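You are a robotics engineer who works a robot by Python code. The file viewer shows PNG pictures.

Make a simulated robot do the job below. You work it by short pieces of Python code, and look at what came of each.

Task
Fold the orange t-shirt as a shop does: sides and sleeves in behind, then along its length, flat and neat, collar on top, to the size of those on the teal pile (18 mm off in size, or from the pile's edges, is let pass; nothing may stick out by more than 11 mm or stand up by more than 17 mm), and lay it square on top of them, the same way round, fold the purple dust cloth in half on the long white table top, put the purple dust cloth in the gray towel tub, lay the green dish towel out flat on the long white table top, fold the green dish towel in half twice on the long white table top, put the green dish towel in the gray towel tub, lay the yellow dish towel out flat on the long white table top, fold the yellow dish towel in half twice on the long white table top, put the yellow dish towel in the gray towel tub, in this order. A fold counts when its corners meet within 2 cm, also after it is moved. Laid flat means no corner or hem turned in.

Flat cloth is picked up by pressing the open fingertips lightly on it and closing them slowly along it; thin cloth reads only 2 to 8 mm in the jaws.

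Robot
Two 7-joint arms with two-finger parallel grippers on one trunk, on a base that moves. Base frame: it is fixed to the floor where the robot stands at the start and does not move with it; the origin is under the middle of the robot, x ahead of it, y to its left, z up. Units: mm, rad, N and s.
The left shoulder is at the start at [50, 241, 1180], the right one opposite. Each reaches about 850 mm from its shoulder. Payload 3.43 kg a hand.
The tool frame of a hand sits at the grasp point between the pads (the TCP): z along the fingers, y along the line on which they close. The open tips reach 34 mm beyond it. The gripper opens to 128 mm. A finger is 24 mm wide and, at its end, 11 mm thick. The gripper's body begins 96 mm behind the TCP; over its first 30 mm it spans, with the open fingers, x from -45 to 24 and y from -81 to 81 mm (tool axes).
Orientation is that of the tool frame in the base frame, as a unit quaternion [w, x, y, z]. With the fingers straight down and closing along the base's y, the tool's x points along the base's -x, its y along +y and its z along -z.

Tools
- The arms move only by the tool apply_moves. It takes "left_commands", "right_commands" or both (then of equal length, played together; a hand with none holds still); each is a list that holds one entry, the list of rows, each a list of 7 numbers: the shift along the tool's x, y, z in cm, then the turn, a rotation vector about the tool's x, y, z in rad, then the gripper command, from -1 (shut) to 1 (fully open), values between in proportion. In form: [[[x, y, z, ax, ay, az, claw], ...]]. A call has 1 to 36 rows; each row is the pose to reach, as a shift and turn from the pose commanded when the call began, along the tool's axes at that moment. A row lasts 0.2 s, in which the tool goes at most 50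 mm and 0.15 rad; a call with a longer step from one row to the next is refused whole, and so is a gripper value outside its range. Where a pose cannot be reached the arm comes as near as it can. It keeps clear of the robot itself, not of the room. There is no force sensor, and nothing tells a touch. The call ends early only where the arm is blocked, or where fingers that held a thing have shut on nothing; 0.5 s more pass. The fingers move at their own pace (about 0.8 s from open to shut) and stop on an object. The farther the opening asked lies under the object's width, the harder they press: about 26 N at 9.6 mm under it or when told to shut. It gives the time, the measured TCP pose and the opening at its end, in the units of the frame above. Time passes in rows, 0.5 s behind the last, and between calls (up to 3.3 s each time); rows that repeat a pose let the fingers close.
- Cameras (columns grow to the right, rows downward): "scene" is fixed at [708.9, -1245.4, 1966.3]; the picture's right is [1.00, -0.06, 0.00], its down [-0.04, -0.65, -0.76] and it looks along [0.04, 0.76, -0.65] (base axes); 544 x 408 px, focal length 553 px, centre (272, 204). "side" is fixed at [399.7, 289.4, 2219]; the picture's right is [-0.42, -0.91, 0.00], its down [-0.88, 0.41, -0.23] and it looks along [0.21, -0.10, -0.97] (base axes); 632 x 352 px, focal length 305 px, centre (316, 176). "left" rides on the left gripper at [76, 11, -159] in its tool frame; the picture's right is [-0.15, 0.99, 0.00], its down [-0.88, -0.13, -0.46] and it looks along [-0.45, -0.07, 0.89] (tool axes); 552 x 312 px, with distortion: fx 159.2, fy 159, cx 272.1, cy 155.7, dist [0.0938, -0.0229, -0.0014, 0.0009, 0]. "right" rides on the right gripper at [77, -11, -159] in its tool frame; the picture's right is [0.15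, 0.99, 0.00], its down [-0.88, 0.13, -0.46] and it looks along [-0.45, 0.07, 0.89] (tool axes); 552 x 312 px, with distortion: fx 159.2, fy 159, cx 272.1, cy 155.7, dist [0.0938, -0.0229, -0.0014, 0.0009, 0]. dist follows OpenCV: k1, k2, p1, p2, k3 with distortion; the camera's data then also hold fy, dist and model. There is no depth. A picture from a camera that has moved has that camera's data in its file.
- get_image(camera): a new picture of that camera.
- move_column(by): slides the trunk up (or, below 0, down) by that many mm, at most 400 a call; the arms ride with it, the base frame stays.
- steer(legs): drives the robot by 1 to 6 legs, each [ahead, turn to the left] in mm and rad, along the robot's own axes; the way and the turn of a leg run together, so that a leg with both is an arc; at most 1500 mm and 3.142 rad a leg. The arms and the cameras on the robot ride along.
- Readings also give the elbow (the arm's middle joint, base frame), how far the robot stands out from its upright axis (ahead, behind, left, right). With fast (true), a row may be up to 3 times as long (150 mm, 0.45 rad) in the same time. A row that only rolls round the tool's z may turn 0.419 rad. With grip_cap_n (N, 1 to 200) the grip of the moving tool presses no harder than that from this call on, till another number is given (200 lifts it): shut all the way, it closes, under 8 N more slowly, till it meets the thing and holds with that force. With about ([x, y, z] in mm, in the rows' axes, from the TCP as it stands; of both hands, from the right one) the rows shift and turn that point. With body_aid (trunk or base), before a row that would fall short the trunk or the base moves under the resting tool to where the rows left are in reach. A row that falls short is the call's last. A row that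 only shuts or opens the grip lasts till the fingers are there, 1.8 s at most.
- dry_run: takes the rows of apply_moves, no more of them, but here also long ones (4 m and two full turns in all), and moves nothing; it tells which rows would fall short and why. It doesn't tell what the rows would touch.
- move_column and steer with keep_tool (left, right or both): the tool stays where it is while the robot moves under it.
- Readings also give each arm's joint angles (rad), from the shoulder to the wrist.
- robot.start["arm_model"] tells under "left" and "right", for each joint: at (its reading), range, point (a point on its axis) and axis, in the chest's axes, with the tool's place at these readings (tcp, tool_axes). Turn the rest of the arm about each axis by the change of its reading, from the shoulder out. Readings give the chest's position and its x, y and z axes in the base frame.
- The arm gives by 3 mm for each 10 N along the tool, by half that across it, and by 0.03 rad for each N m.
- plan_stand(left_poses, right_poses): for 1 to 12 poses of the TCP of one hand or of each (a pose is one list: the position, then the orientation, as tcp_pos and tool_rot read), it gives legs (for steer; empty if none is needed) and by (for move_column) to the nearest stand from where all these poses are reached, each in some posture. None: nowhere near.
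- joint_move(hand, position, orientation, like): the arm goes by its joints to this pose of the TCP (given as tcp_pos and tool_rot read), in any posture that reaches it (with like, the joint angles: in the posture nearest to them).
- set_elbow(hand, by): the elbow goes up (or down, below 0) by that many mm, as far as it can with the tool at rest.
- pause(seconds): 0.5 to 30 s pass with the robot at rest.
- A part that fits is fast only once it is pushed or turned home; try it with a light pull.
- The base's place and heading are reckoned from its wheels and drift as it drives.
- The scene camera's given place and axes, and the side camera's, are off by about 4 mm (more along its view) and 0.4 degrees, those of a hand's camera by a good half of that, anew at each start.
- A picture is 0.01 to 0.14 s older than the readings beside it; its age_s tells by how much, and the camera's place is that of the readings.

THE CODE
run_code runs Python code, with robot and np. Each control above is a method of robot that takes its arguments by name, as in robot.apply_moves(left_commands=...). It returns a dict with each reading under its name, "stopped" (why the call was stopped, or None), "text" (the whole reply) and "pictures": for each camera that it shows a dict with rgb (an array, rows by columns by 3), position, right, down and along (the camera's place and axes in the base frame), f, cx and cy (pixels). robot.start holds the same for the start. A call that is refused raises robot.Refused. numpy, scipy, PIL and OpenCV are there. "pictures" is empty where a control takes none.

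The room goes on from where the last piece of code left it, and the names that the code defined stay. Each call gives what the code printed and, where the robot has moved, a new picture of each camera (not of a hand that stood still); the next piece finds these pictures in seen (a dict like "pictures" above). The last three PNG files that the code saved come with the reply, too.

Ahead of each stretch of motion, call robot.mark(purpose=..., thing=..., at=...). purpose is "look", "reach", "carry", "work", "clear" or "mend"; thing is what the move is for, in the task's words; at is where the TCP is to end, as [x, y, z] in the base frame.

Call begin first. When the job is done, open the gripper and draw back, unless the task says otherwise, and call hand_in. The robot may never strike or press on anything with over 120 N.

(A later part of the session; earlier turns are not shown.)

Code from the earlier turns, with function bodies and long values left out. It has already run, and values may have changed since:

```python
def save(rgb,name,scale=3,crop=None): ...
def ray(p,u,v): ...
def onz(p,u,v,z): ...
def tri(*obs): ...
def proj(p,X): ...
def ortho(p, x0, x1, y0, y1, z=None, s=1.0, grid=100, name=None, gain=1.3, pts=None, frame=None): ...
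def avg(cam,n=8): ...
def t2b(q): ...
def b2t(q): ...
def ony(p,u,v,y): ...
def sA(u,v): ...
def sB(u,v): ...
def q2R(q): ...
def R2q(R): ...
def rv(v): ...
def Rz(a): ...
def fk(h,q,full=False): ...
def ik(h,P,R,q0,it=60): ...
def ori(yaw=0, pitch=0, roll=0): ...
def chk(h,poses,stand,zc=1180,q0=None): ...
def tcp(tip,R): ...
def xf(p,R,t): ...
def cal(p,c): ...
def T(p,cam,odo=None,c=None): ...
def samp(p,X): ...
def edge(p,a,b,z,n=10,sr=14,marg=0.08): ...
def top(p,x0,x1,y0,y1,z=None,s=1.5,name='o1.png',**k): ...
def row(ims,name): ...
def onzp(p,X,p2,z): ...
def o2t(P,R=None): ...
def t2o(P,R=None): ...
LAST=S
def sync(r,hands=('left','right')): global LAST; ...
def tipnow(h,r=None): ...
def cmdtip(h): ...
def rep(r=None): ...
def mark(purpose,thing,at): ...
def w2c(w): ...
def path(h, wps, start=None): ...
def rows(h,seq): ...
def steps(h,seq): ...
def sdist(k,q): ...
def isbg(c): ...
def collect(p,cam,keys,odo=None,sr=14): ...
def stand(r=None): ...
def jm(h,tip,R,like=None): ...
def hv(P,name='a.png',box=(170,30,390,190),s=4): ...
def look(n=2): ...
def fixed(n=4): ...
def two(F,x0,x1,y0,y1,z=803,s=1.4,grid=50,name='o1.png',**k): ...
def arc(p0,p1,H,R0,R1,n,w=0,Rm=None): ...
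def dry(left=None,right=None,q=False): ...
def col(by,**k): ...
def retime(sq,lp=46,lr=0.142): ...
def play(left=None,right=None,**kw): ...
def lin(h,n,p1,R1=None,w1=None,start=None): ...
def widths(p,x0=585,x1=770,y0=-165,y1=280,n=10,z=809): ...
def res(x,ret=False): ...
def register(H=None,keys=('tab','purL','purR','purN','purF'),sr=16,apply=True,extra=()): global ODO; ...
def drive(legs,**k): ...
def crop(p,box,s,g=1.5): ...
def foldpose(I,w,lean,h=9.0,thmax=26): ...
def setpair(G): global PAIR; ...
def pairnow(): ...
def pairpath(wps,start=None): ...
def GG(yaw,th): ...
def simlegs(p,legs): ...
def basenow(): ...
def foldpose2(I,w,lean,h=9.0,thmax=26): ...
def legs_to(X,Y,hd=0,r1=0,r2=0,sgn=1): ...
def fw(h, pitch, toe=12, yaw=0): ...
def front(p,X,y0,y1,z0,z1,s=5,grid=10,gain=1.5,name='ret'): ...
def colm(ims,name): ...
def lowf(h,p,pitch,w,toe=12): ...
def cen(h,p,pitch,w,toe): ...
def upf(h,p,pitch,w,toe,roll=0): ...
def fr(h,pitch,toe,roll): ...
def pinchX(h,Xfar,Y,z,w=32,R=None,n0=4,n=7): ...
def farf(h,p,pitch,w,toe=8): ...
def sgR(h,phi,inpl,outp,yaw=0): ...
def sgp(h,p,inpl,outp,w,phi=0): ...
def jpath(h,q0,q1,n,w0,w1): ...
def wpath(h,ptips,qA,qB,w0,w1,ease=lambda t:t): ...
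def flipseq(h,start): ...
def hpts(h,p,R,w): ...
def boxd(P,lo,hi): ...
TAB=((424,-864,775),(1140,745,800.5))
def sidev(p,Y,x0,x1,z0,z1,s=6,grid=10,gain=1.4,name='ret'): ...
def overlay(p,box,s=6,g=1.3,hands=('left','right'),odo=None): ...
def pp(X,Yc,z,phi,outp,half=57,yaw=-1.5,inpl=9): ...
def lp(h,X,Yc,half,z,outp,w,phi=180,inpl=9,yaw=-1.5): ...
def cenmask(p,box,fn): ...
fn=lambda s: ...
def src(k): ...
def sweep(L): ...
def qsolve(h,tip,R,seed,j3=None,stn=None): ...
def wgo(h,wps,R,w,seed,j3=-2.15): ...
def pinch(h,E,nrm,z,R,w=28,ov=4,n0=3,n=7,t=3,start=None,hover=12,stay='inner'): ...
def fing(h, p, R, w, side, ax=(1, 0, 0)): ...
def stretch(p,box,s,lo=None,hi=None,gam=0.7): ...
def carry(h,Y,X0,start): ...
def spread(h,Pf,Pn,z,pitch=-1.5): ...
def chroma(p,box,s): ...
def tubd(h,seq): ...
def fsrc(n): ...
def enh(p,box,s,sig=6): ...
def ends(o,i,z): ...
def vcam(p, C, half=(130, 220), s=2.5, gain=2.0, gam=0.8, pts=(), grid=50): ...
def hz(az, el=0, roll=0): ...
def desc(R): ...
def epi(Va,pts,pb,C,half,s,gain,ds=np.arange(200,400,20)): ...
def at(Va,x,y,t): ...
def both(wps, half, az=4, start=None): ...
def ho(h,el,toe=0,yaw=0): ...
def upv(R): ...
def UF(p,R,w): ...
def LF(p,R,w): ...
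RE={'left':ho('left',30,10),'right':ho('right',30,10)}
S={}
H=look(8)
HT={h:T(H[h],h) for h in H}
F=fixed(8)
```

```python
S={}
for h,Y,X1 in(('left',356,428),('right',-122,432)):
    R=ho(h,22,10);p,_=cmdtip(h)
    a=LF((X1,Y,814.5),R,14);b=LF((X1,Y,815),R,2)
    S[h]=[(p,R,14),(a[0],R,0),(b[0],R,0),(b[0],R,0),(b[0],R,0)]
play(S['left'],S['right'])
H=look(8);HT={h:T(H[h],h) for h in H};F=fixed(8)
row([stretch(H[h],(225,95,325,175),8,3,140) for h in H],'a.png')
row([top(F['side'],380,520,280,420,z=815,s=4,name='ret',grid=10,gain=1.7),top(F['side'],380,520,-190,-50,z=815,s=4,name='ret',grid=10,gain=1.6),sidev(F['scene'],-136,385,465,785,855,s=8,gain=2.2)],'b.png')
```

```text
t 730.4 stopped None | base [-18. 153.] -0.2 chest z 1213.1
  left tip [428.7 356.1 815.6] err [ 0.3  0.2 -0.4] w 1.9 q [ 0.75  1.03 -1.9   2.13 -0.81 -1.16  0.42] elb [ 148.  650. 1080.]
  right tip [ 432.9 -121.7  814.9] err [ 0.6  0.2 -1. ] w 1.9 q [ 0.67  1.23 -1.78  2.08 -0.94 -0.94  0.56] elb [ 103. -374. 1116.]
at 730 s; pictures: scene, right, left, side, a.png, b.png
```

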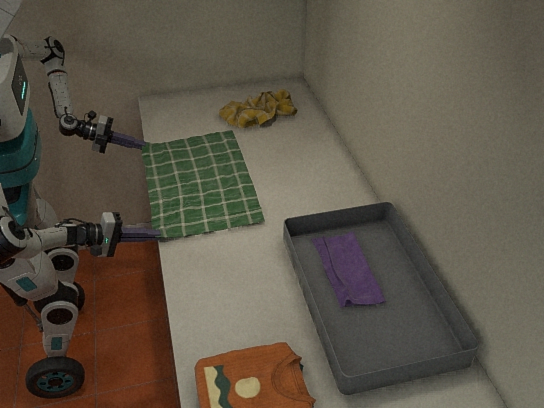

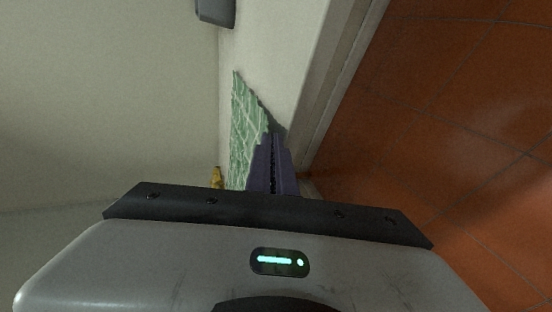

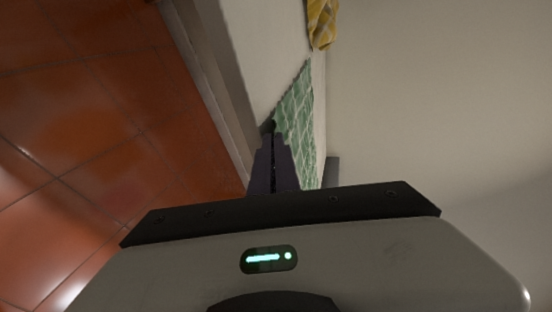

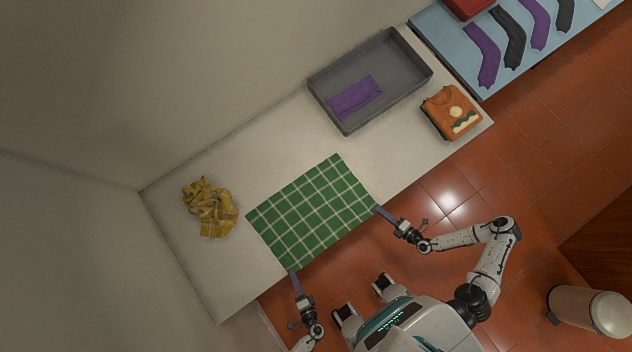

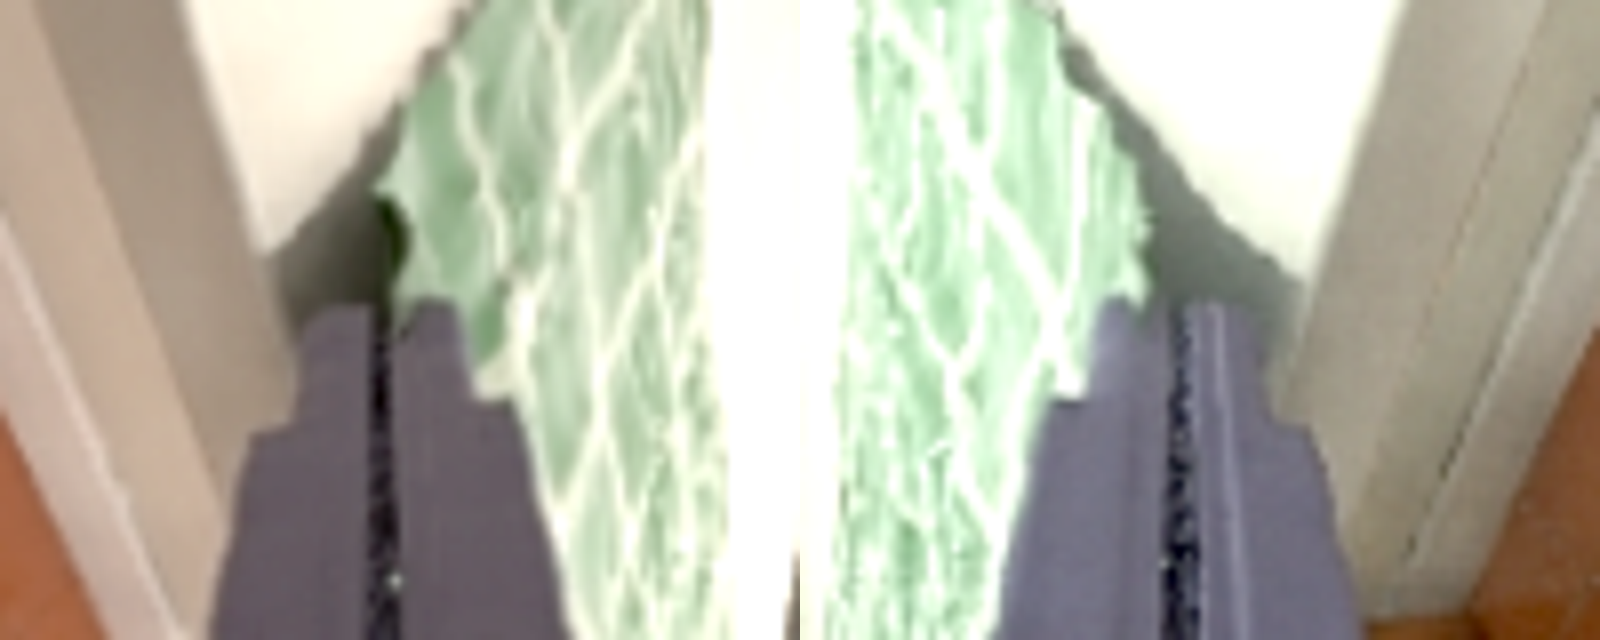

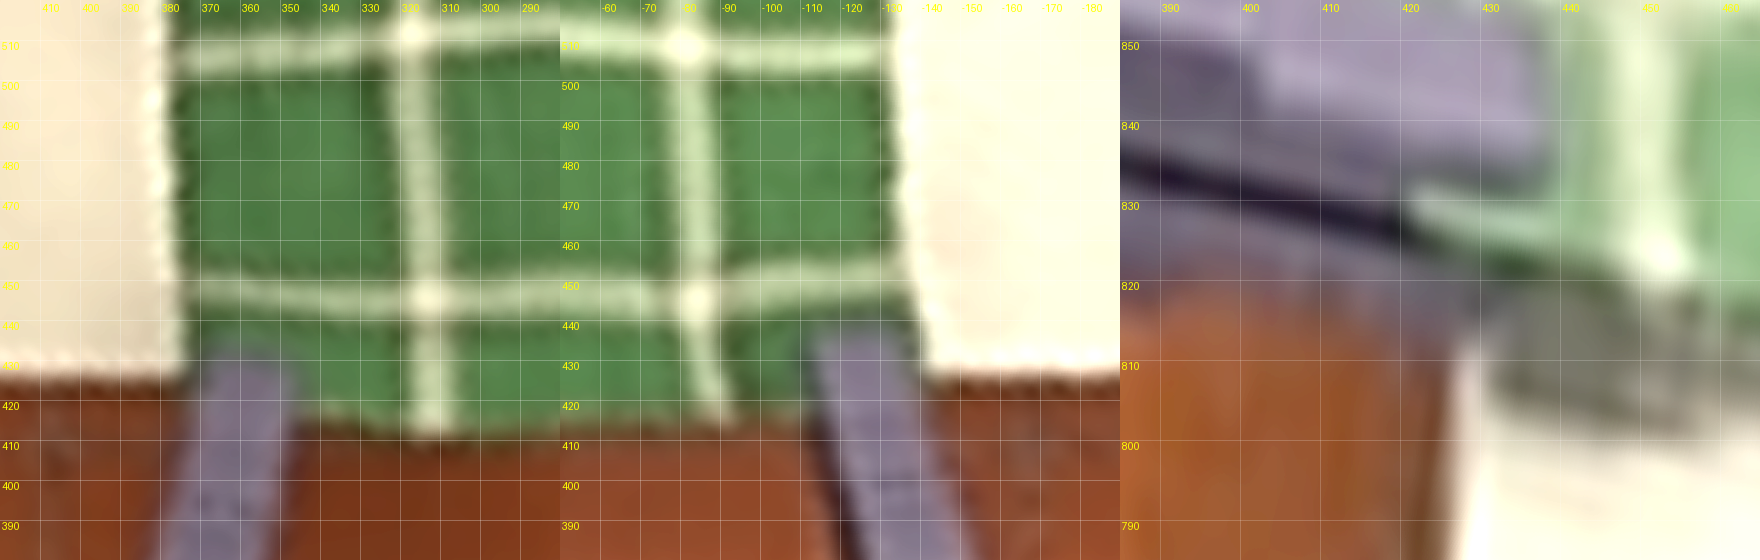

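```python
def two_h(wps,Yl,Yr,dx=(0,0),toe=8,start=None):
    S={}
    for h,Y,d in(('left',Yl,dx[0]),('right',Yr,dx[1])):
        S[h]=path(h,[(n,(X+d,Y,z),ho(h,el,toe),0) for n,X,z,el in wps],start=start[h] if start else None)
    return S
S=two_h([(4,455,880,32),(6,470,1030,50),(6,447,1135,62),(3,436,1165,66)],355,-125,dx=(0,14))
st,zc=stand()
for h in S: _=chk(h,[(tcp(*x[:2]),x[1]) for x in S[h][3::5]],st,zc,LAST[h+'_joint angles'])
assert dry(S['left'],S['right'])
mark('work','green dish towel first fold',(422,355,1196))
play(S['left'],S['right'])
H=look(2)
```

```text
left [426. 359. 898.] err 0.0 0.0 q [ 1.    1.11 -1.79  2.35 -0.24 -1.15  0.1 ] elb [ 163.  662. 1125.]
left [ 447.  358. 1032.] err 0.0 0.0 q [ 1.51  1.12 -1.54  2.41  0.84 -1.3  -0.32] elb [ 187.  664. 1205.]
left [ 439.  357. 1135.] err 0.0 0.0 q [ 1.8   1.01 -1.37  2.21  1.43 -1.55 -0.51] elb [ 211.  645. 1259.]
left [ 422.  357. 1196.] err 0.0 0.0 q [ 1.95  0.91 -1.32  2.03  1.68 -1.73 -0.57] elb [ 222.  627. 1295.]
right [ 440. -129.  898.] err 0.0 0.0 q [ 0.95  1.34 -1.69  2.28 -0.24 -0.83  0.1 ] elb [ 102. -386. 1159.]
right [ 461. -128. 1032.] err 0.2 0.0 q [ 1.46  1.35 -1.48  2.33  0.95 -1.1  -0.59] elb [ 116. -387. 1206.]
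right [ 453. -127. 1135.] err 0.0 0.0 q [ 1.74  1.2  -1.32  2.14  1.45 -1.5  -0.78] elb [ 157. -371. 1240.]
right [ 436. -127. 1196.] err 0.0 0.0 q [ 1.9   1.08 -1.28  1.97  1.65 -1.74 -0.81] elb [ 182. -353. 1271.]
left steps (np.float64(29.0), 0.058) right steps (np.float64(29.0), 0.058) every row is in reach
t 734.7 stopped None | base [-18. 153.] -0.2 chest z 1213.0
  left tip [ 436.6  354.9 1164.6] err [ 0.6 -0.1 -0.4] w 1.9 q [ 1.92  0.9  -1.28  2.02  1.67 -1.75 -0.56] elb [ 226.  625. 1290.]
  right tip [ 451.  -124.9 1164.6] err [ 1.   0.1 -0.4] w 1.9 q [ 1.88  1.08 -1.26  1.97  1.65 -1.74 -0.81] elb [ 183. -353. 1269.]
at 736 s; pictures: scene, right, left, side
```

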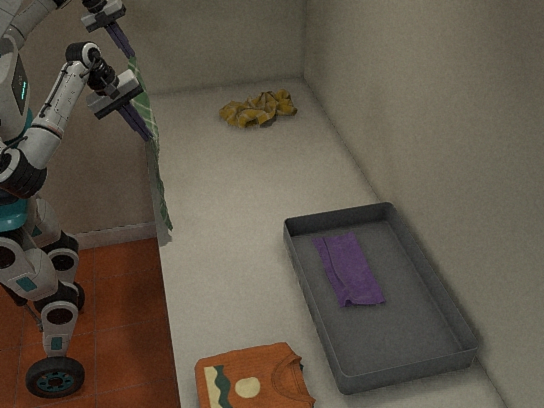

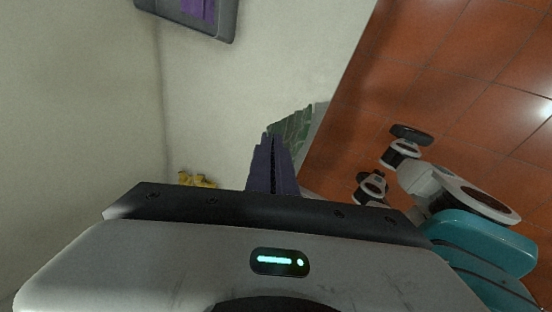

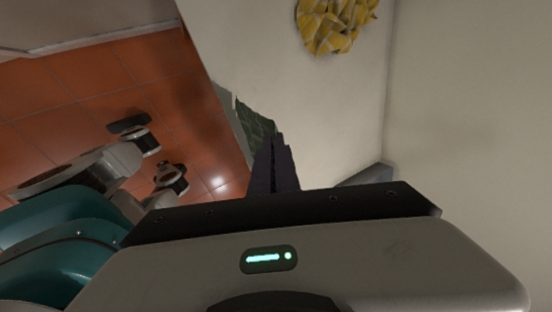

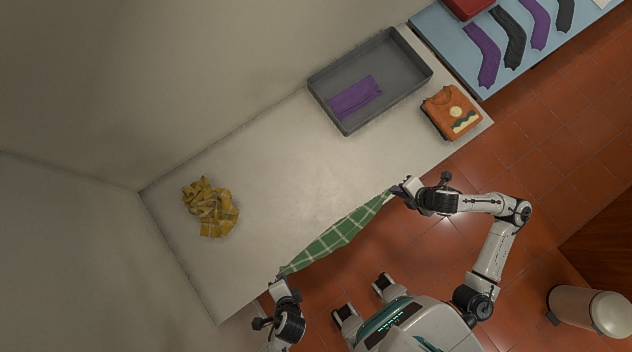

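```python
H=look(6);HT={h:T(H[h],h) for h in H};F=fixed(8)
row([stretch(H[h],(150,0,400,190),3.5,3,140) for h in H],'a.png')
row([sidev(F['scene'],-140,340,560,770,1200,s=2.2,grid=20,gain=2.2),top(F['side'],330,560,-200,420,z=830,s=1.8,name='ret',grid=50,gain=1.7)],'b.png')
```

```text
at 737 s; pictures: a.png, b.png
```

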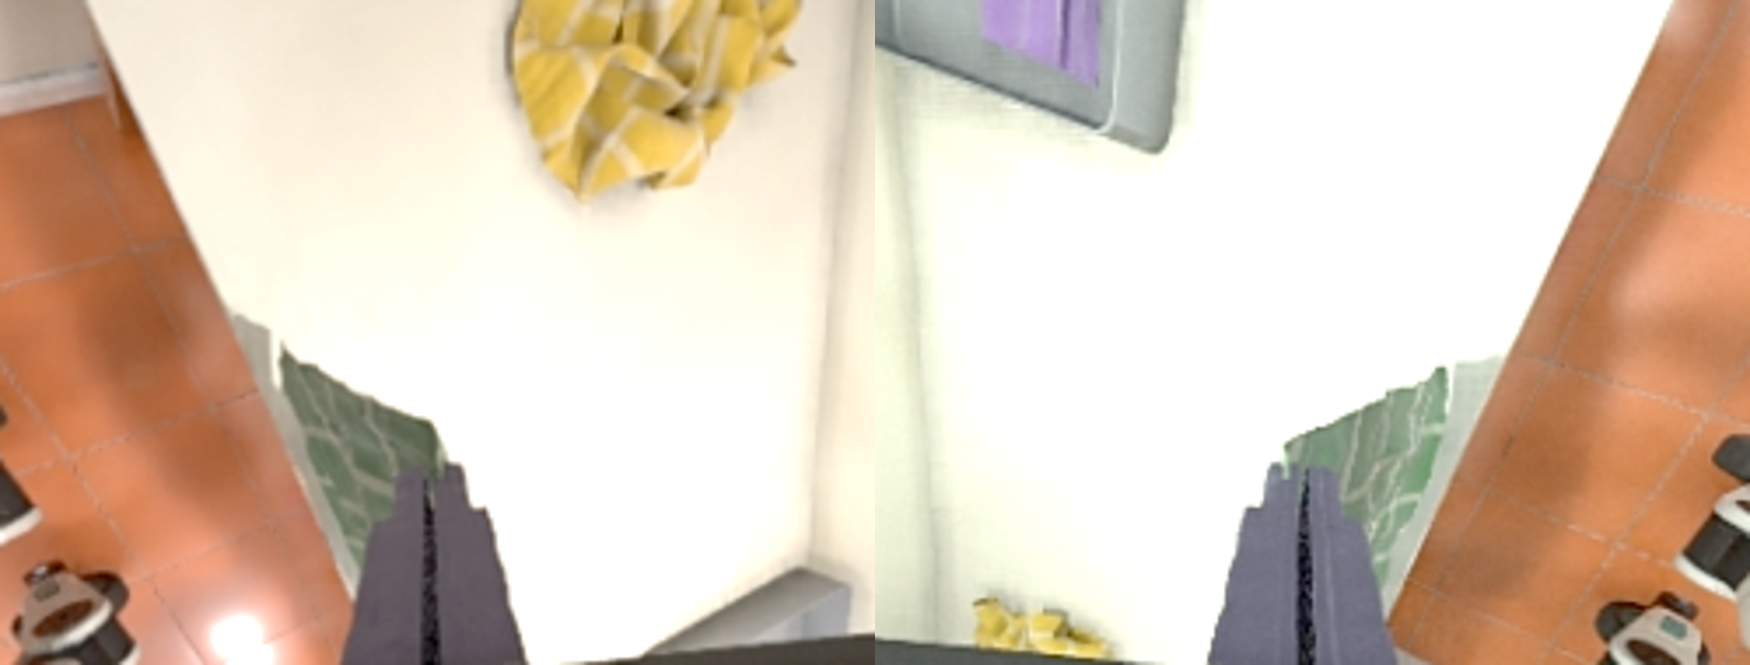

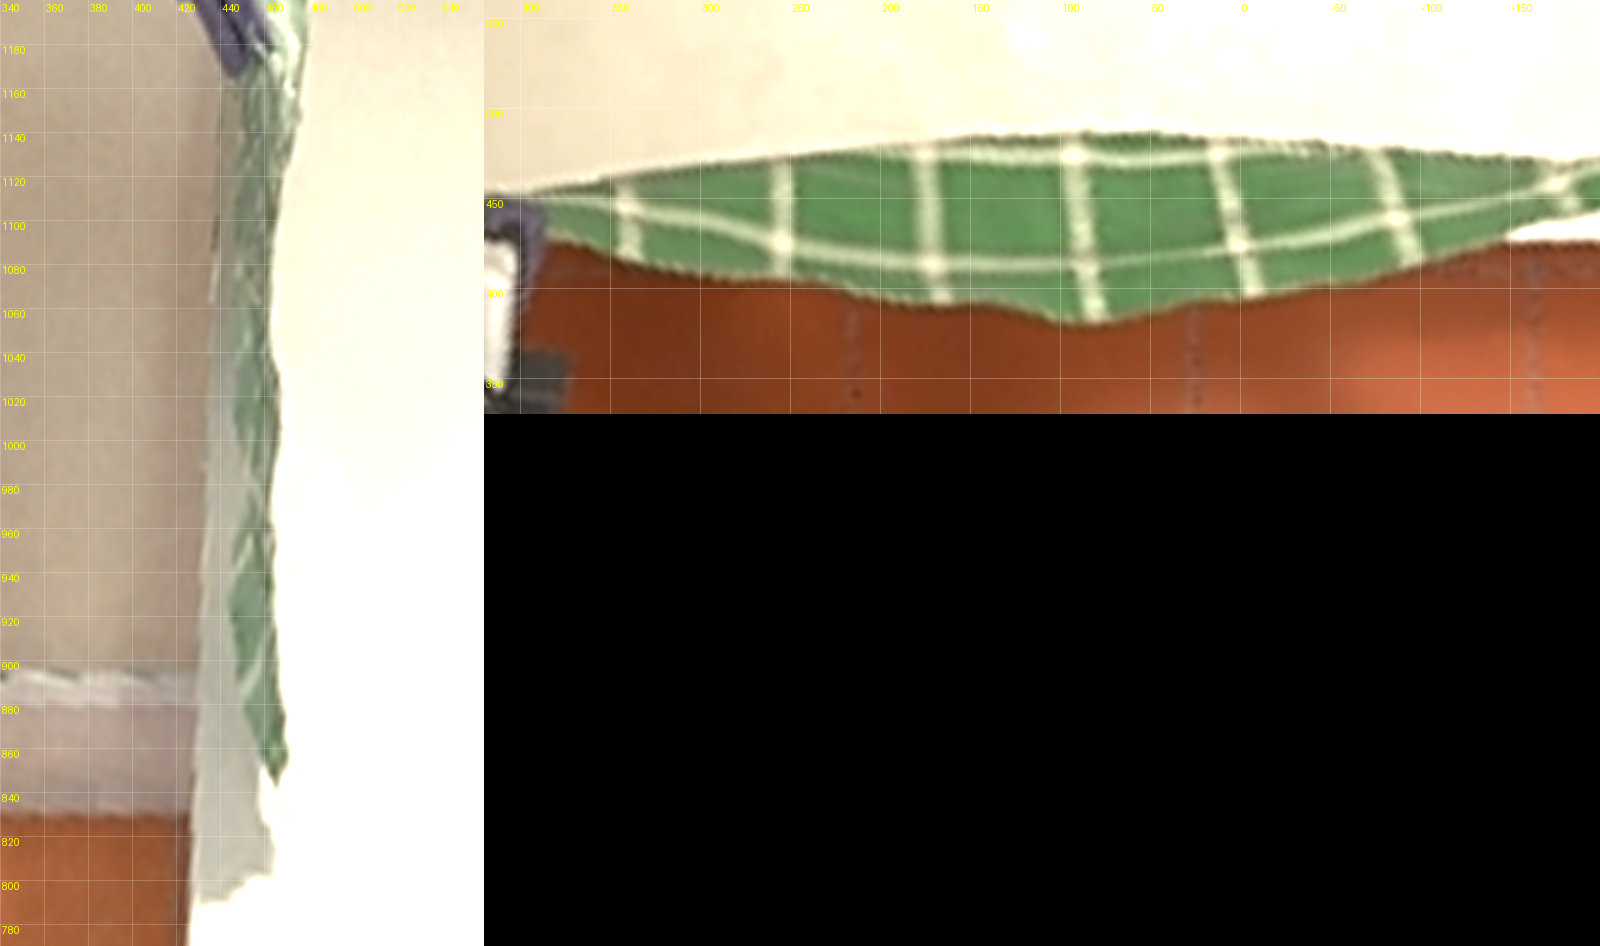

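```python
print(onz(HT['left'],283/3.5+150,343/3.5,835).round(),onz(HT['right'],(1443-875)/3.5+150,367/3.5,838).round())
X0=424
S=two_h([(4,X0,1136,66),(3,X0+28,1117,66),(2,X0+64,1098,66),(3,X0+122,1052,66),(3,X0+176,1002,66),(5,X0+240,935,66)],359,-129,dx=(0,15))
assert dry(S['left'],S['right'])
play(S['left'],S['right'])
H=look(6);HT={h:T(H[h],h) for h in H};F=fixed(8)
two(F,380,760,-200,420,z=802,s=1.5,name='a.png',gain=1.7)
row([top(HT['left'],400,560,280,420,z=802,s=5,name='ret',grid=10,gain=2.2),top(HT['right'],400,560,-190,-50,z=802,s=5,name='ret',grid=10,gain=1.9)],'b.png')
```

```text
[455. 385. 835.] [ 465. -134.  838.]
left steps (np.float64(25.4), 0.0) right steps (np.float64(25.4), 0.0) every row is in reach
t 741.8 stopped None | base [-18. 153.] -0.2 chest z 1211.0
  left tip [664.6 359.3 934.5] err [ 0.6  0.3 -0.5] w 1.9 q [ 1.49  0.56 -1.52  1.21  1.29 -1.19 -1.02] elb [ 306.  541. 1190.]
  right tip [ 679.2 -129.2  934.7] err [ 0.2 -0.2 -0.3] w 1.9 q [ 1.47  0.63 -1.47  1.09  1.35 -1.16 -1.24] elb [ 291. -256. 1186.]
at 742 s; pictures: scene, right, left, side, a.png, b.png
```

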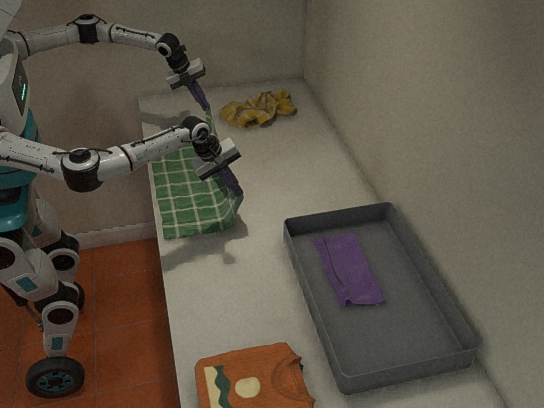

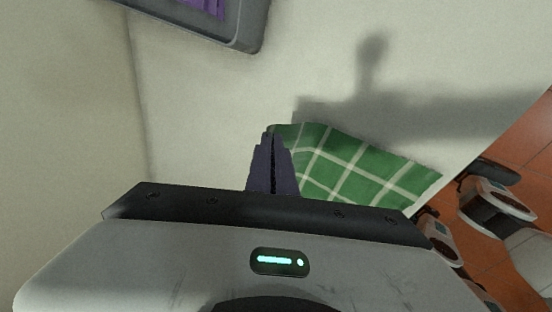

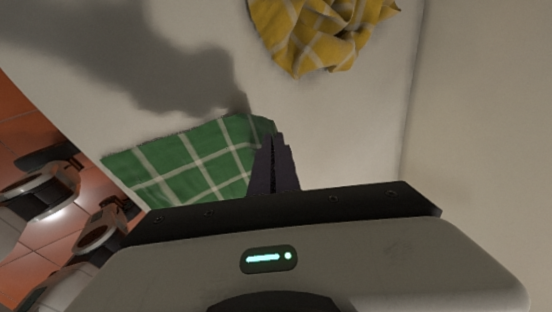

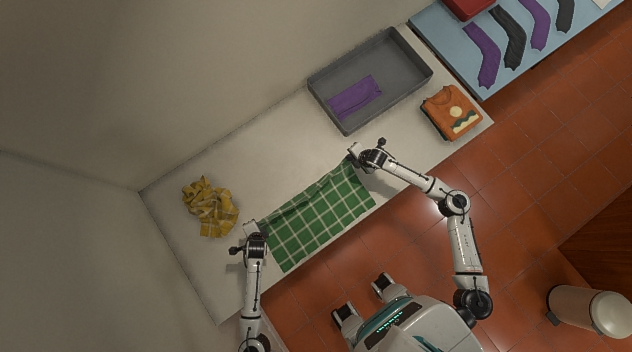

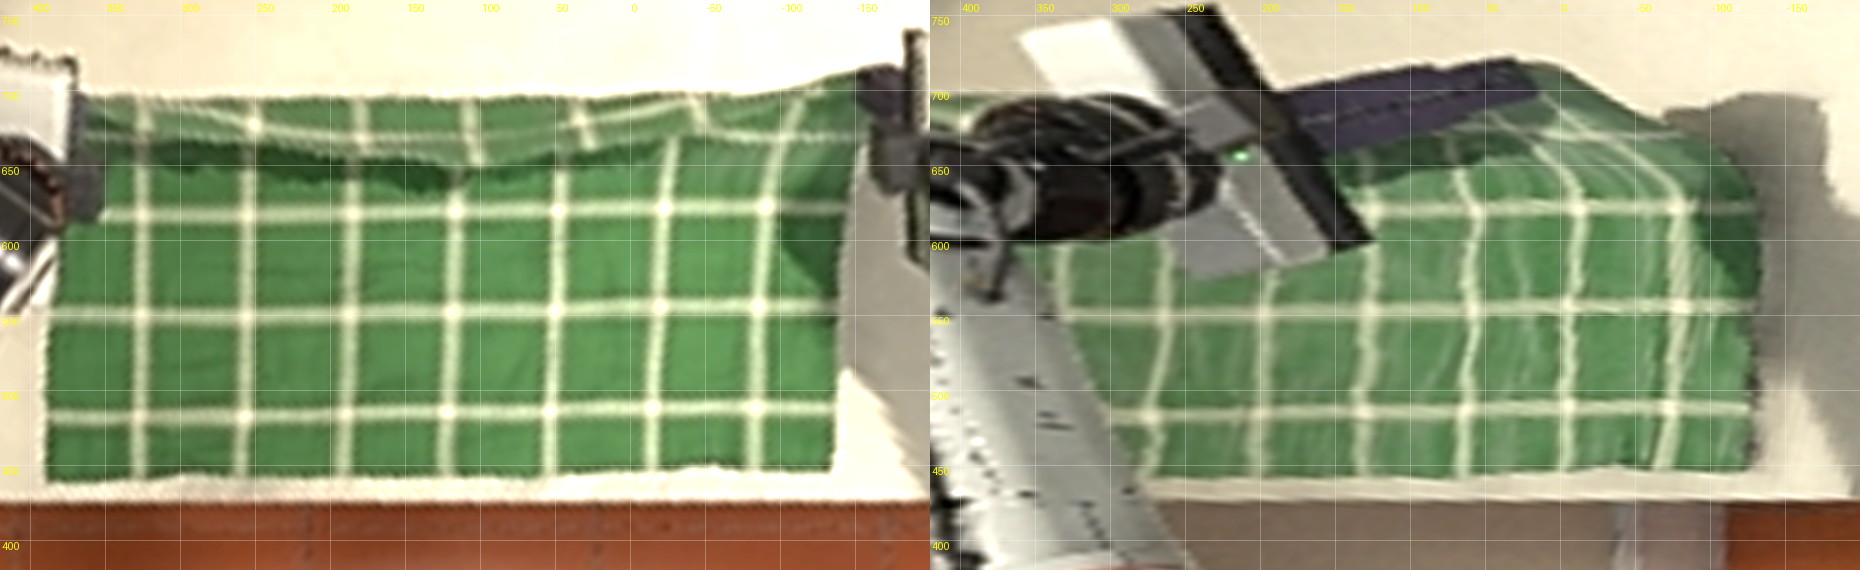

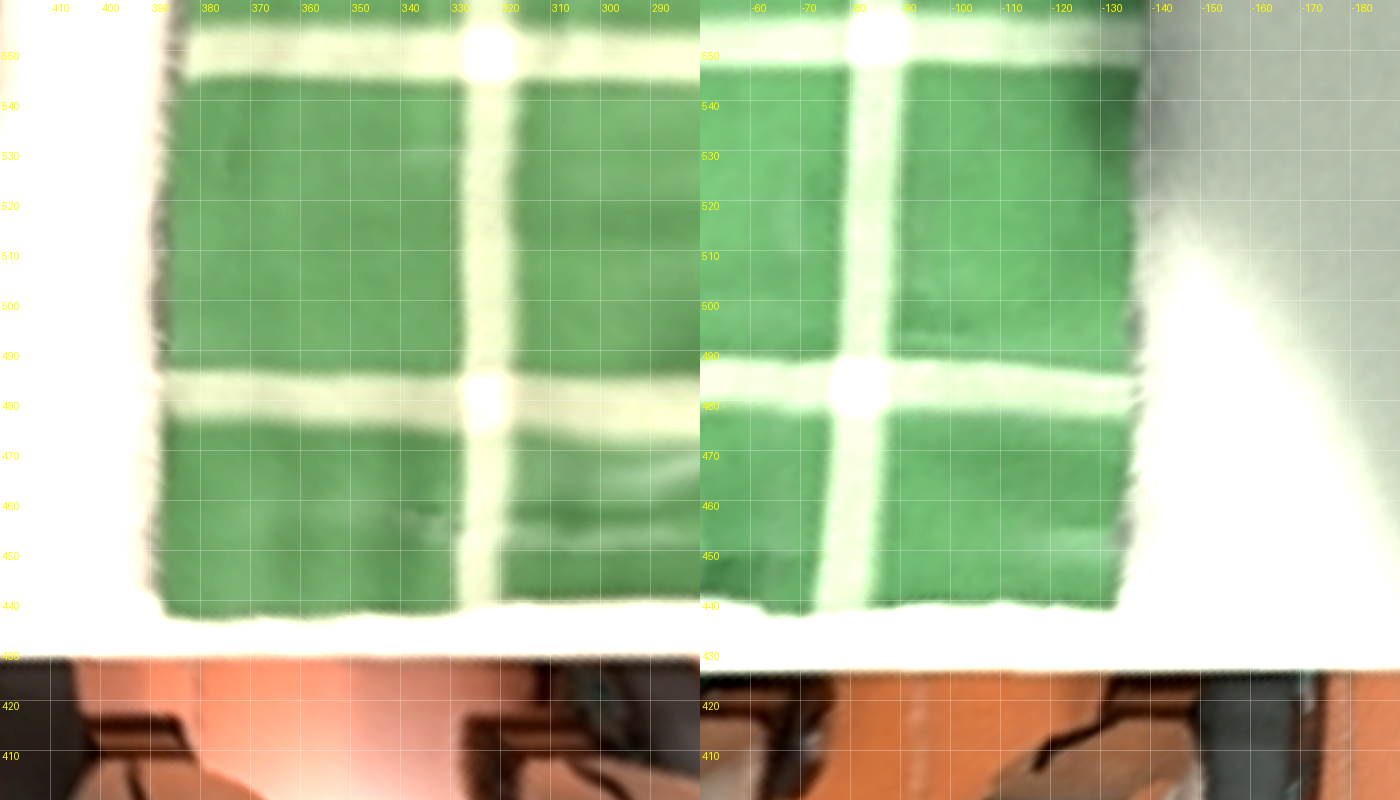

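```python
S={}
for h,Y,X1 in(('left',372,448),('right',-117,454)):
    S[h]=path(h,[(4,(X1+160,(Y+cmdtip(h)[0][1])/2,917),ho(h,60,8),0),(4,(X1+82,Y,868),ho(h,50,8),0),(3,(X1+28,Y,832),ho(h,42,8),0),(3,(X1,Y,817),ho(h,38,8),0)])
_=chk('left',[(tcp(*x[:2]),x[1]) for x in S['left'][7::3]],st,zc,LAST['left_joint angles'])
assert dry(S['left'],S['right'])
mark('work','green dish towel first fold',(421,375,838))
play(S['left'],S['right'])
H=look(6);HT={h:T(H[h],h) for h in H};F=fixed(8)
two(F,380,700,-200,420,z=804,s=1.5,name='a.png',gain=1.7)
row([stretch(H[h],(215,85,335,185),7,3,140) for h in H],'b.png')
```

```text
left [508. 375. 894.] err 0.0 0.0 q [ 1.24  1.   -1.66  2.04  0.57 -0.99 -0.34] elb [ 207.  644. 1152.]
left [451. 376. 855.] err 0.0 0.0 q [ 1.01  1.08 -1.71  2.19  0.05 -1.   -0.05] elb [ 170.  658. 1123.]
left [421. 376. 838.] err 0.0 0.0 q [ 0.87  1.1  -1.74  2.22 -0.22 -1.03  0.09] elb [ 153.  661. 1109.]
left steps (np.float64(26.5), 0.05) right steps (np.float64(26.1), 0.05) every row is in reach
t 745.0 stopped None | base [-18. 153.] -0.2 chest z 1213.0
  left tip [448.2 372.4 817. ] err [0.2 0.4 0. ] w 1.9 q [ 0.86  1.1  -1.72  2.22 -0.21 -1.02  0.07] elb [ 151.  662. 1108.]
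  right tip [ 454.7 -117.2  817.1] err [ 0.7 -0.2  0.1] w 1.9 q [ 0.75  1.24 -1.58  2.18 -0.21 -0.83  0.04] elb [ 112. -376. 1126.]
at 745 s; pictures: scene, right, left, side, a.png, b.png
```

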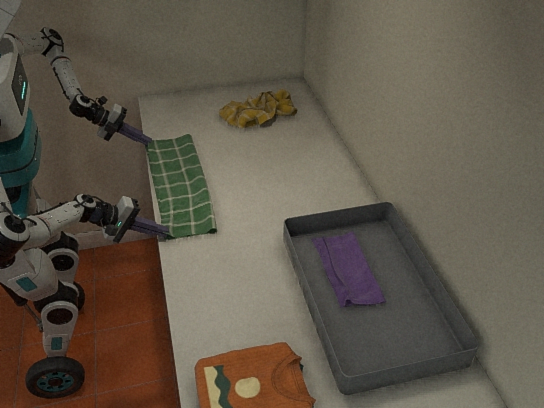

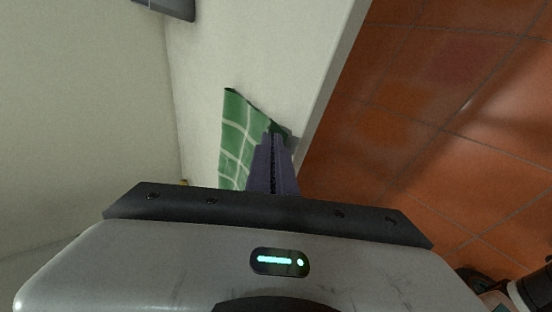

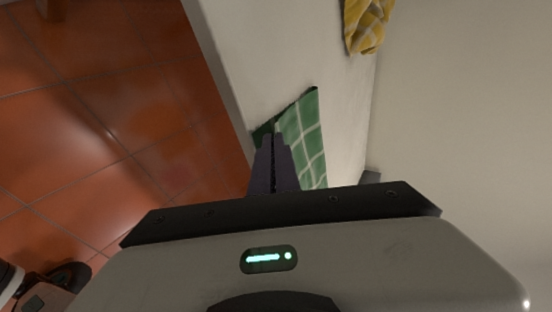

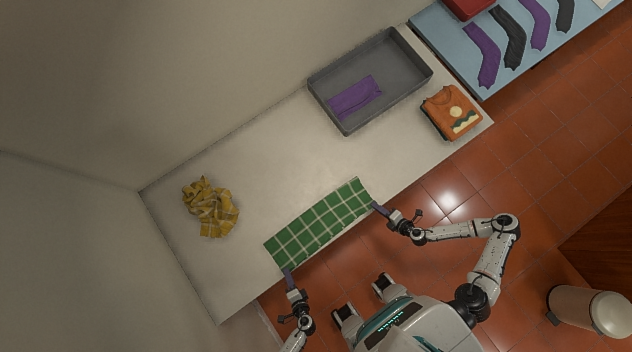

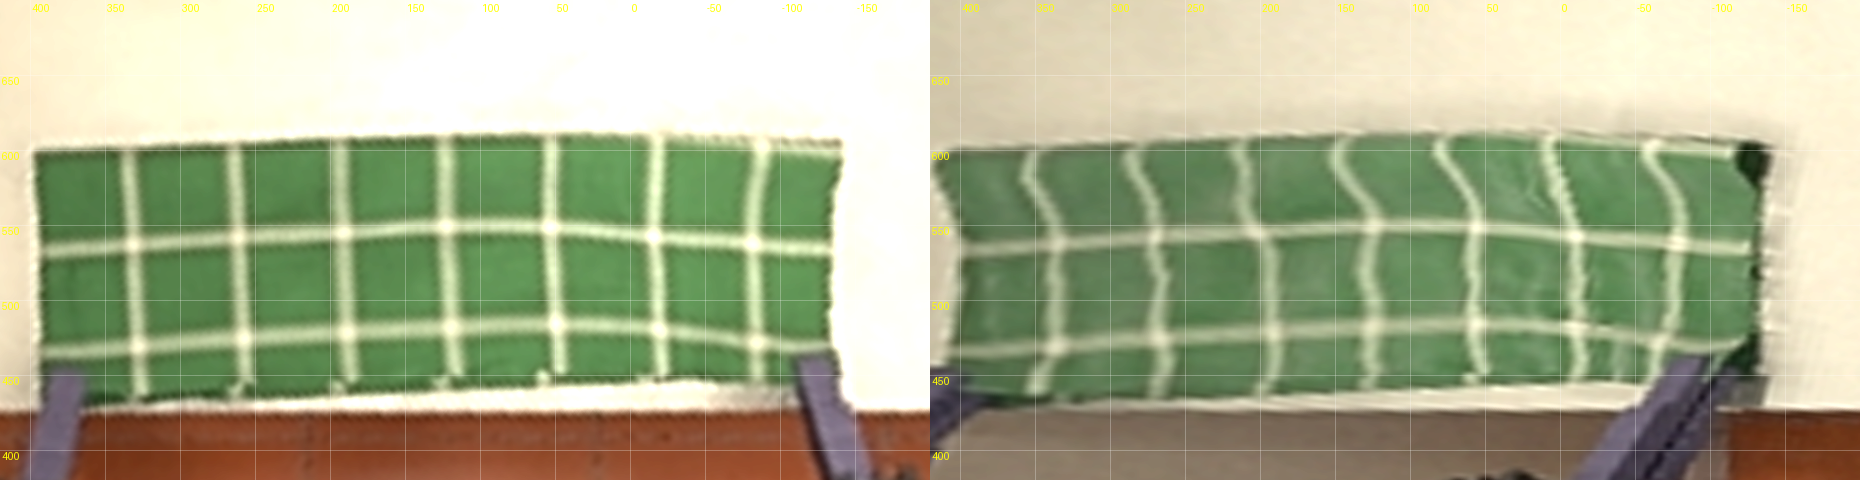

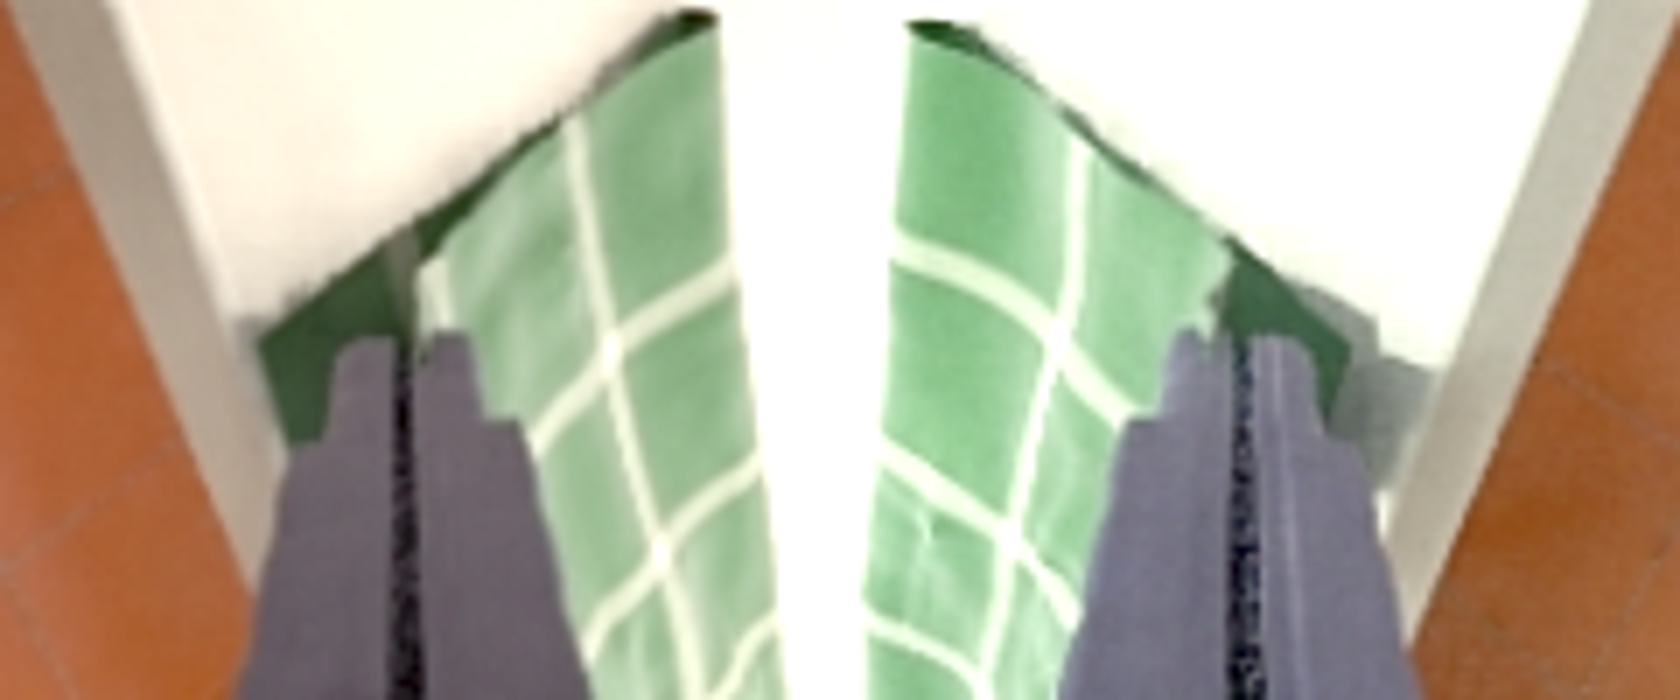

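```python
row([top(HT['left'],405,505,345,425,z=803,s=8,name='ret',grid=10,gain=2.6),top(HT['right'],405,505,-170,-90,z=803,s=8,name='ret',grid=10,gain=2.2)],'a.png')
row([top(F['side'],405,505,300,420,z=806,s=6,name='ret',grid=10,gain=1.9),top(F['side'],405,505,-170,-50,z=806,s=6,name='ret',grid=10,gain=1.7)],'b.png')
for h,px in(('left',(215+260/7,85+345/7)),('right',(215+(1352-840)/7,85+352/7))):
    print(h,[onz(HT[h],*px,z).round(1) for z in (802,804)])
```

```text
left [array([429.7, 391. , 802. ]), array([428.1, 392.1, 804. ])]
right [array([ 441.1, -130.9,  802. ]), array([ 439.4, -132. ,  804. ])]
at 745 s; pictures: a.png, b.png
```

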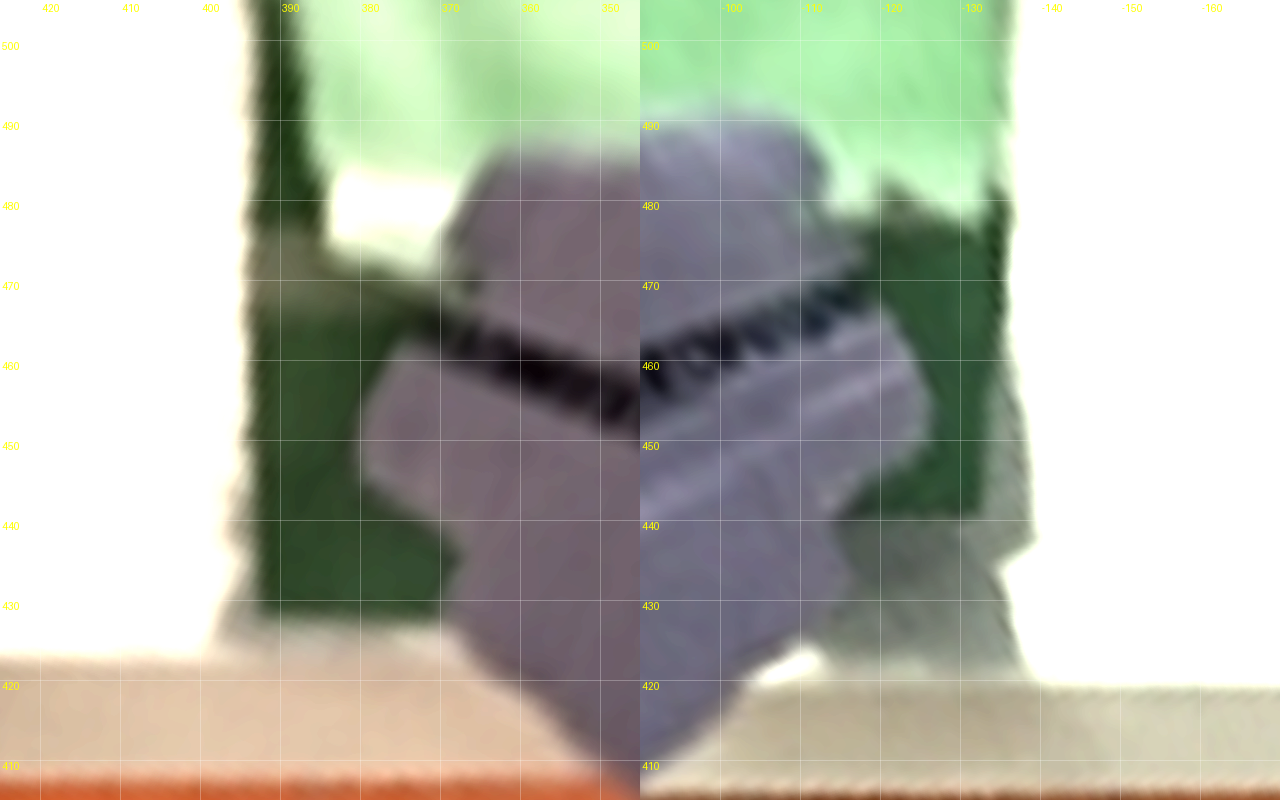

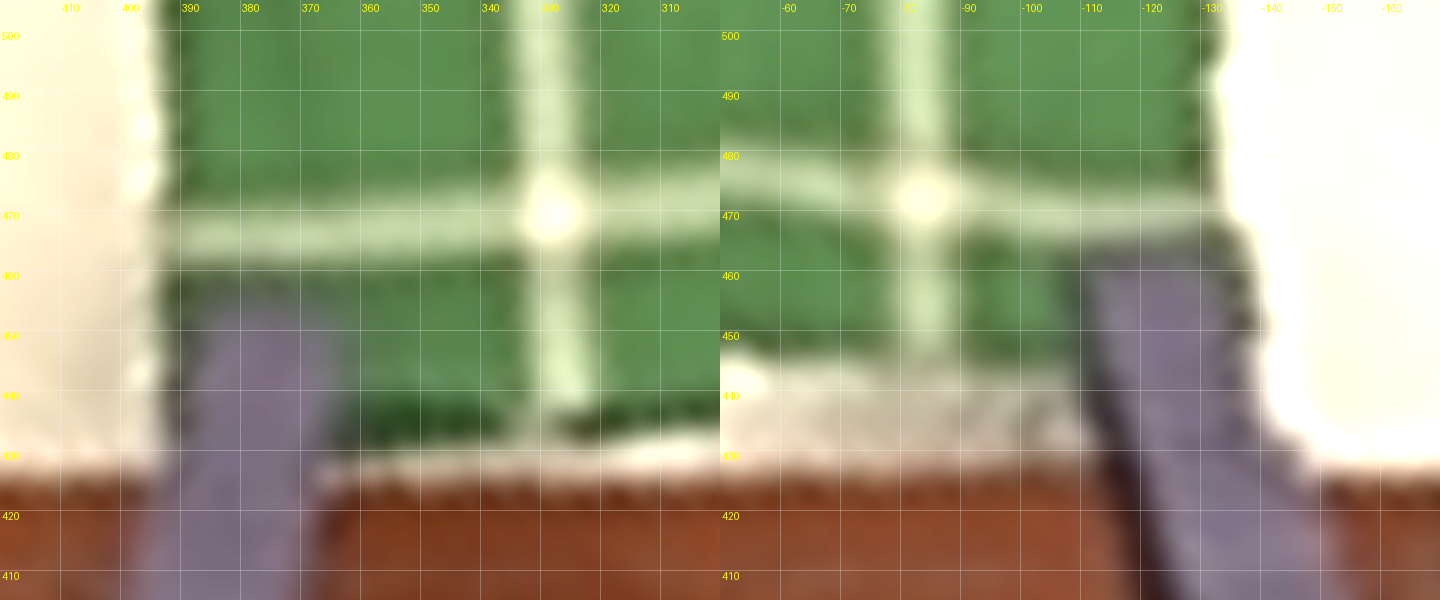

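```python
S={}
for h,dx in(('left',0),('right',3)):
    p,R=cmdtip(h);p=p+[dx,0,0]
    a=LF(p+[0,0,0],R,20);b=LF(p+[-10,0,0],R,40);c=LF(p+[-26,0,0],R,56);d=LF(p+[-38,0,1],R,70)
    S[h]=[(p+[0,0,1],R,20),(a[0],R,40),(b[0],R,56),(c[0],R,70),d]
    S[h]+=path(h,[(3,*LF((402,p[1],822),ho(h,34,8),84))],start=d)
assert dry(S['left'],S['right'])
mark('clear','green dish towel',(400,375,875))
play(S['left'],S['right'])
H=look(8);HT={h:T(H[h],h) for h in H};F=fixed(8)
two(F,380,700,-200,420,z=804,s=1.5,name='a.png',gain=1.7)
row([top(HT['left'],405,505,345,425,z=804,s=8,name='ret',grid=10,gain=2.4),top(HT['right'],405,505,-170,-90,z=804,s=8,name='ret',grid=10,gain=1.9)],'b.png')
```

```text
left steps (np.float64(12.8), 0.034) right steps (np.float64(12.8), 0.034) every row is in reach
t 747.2 stopped None | base [-18. 153.] -0.2 chest z 1212.9
  left tip [425.7 368.8 856.4] err [ 0.4  0.1 -0.5] w 84.1 q [ 0.82  1.17 -1.71  2.37 -0.32 -1.11  0.09] elb [ 133.  672. 1116.]
  right tip [ 426.  -113.5  857.5] err [0.7 0.2 0.7] w 83.8 q [ 0.7   1.35 -1.57  2.34 -0.35 -0.9   0.11] elb [  88. -386. 1145.]
at 747 s; pictures: scene, right, left, side, a.png, b.png
```

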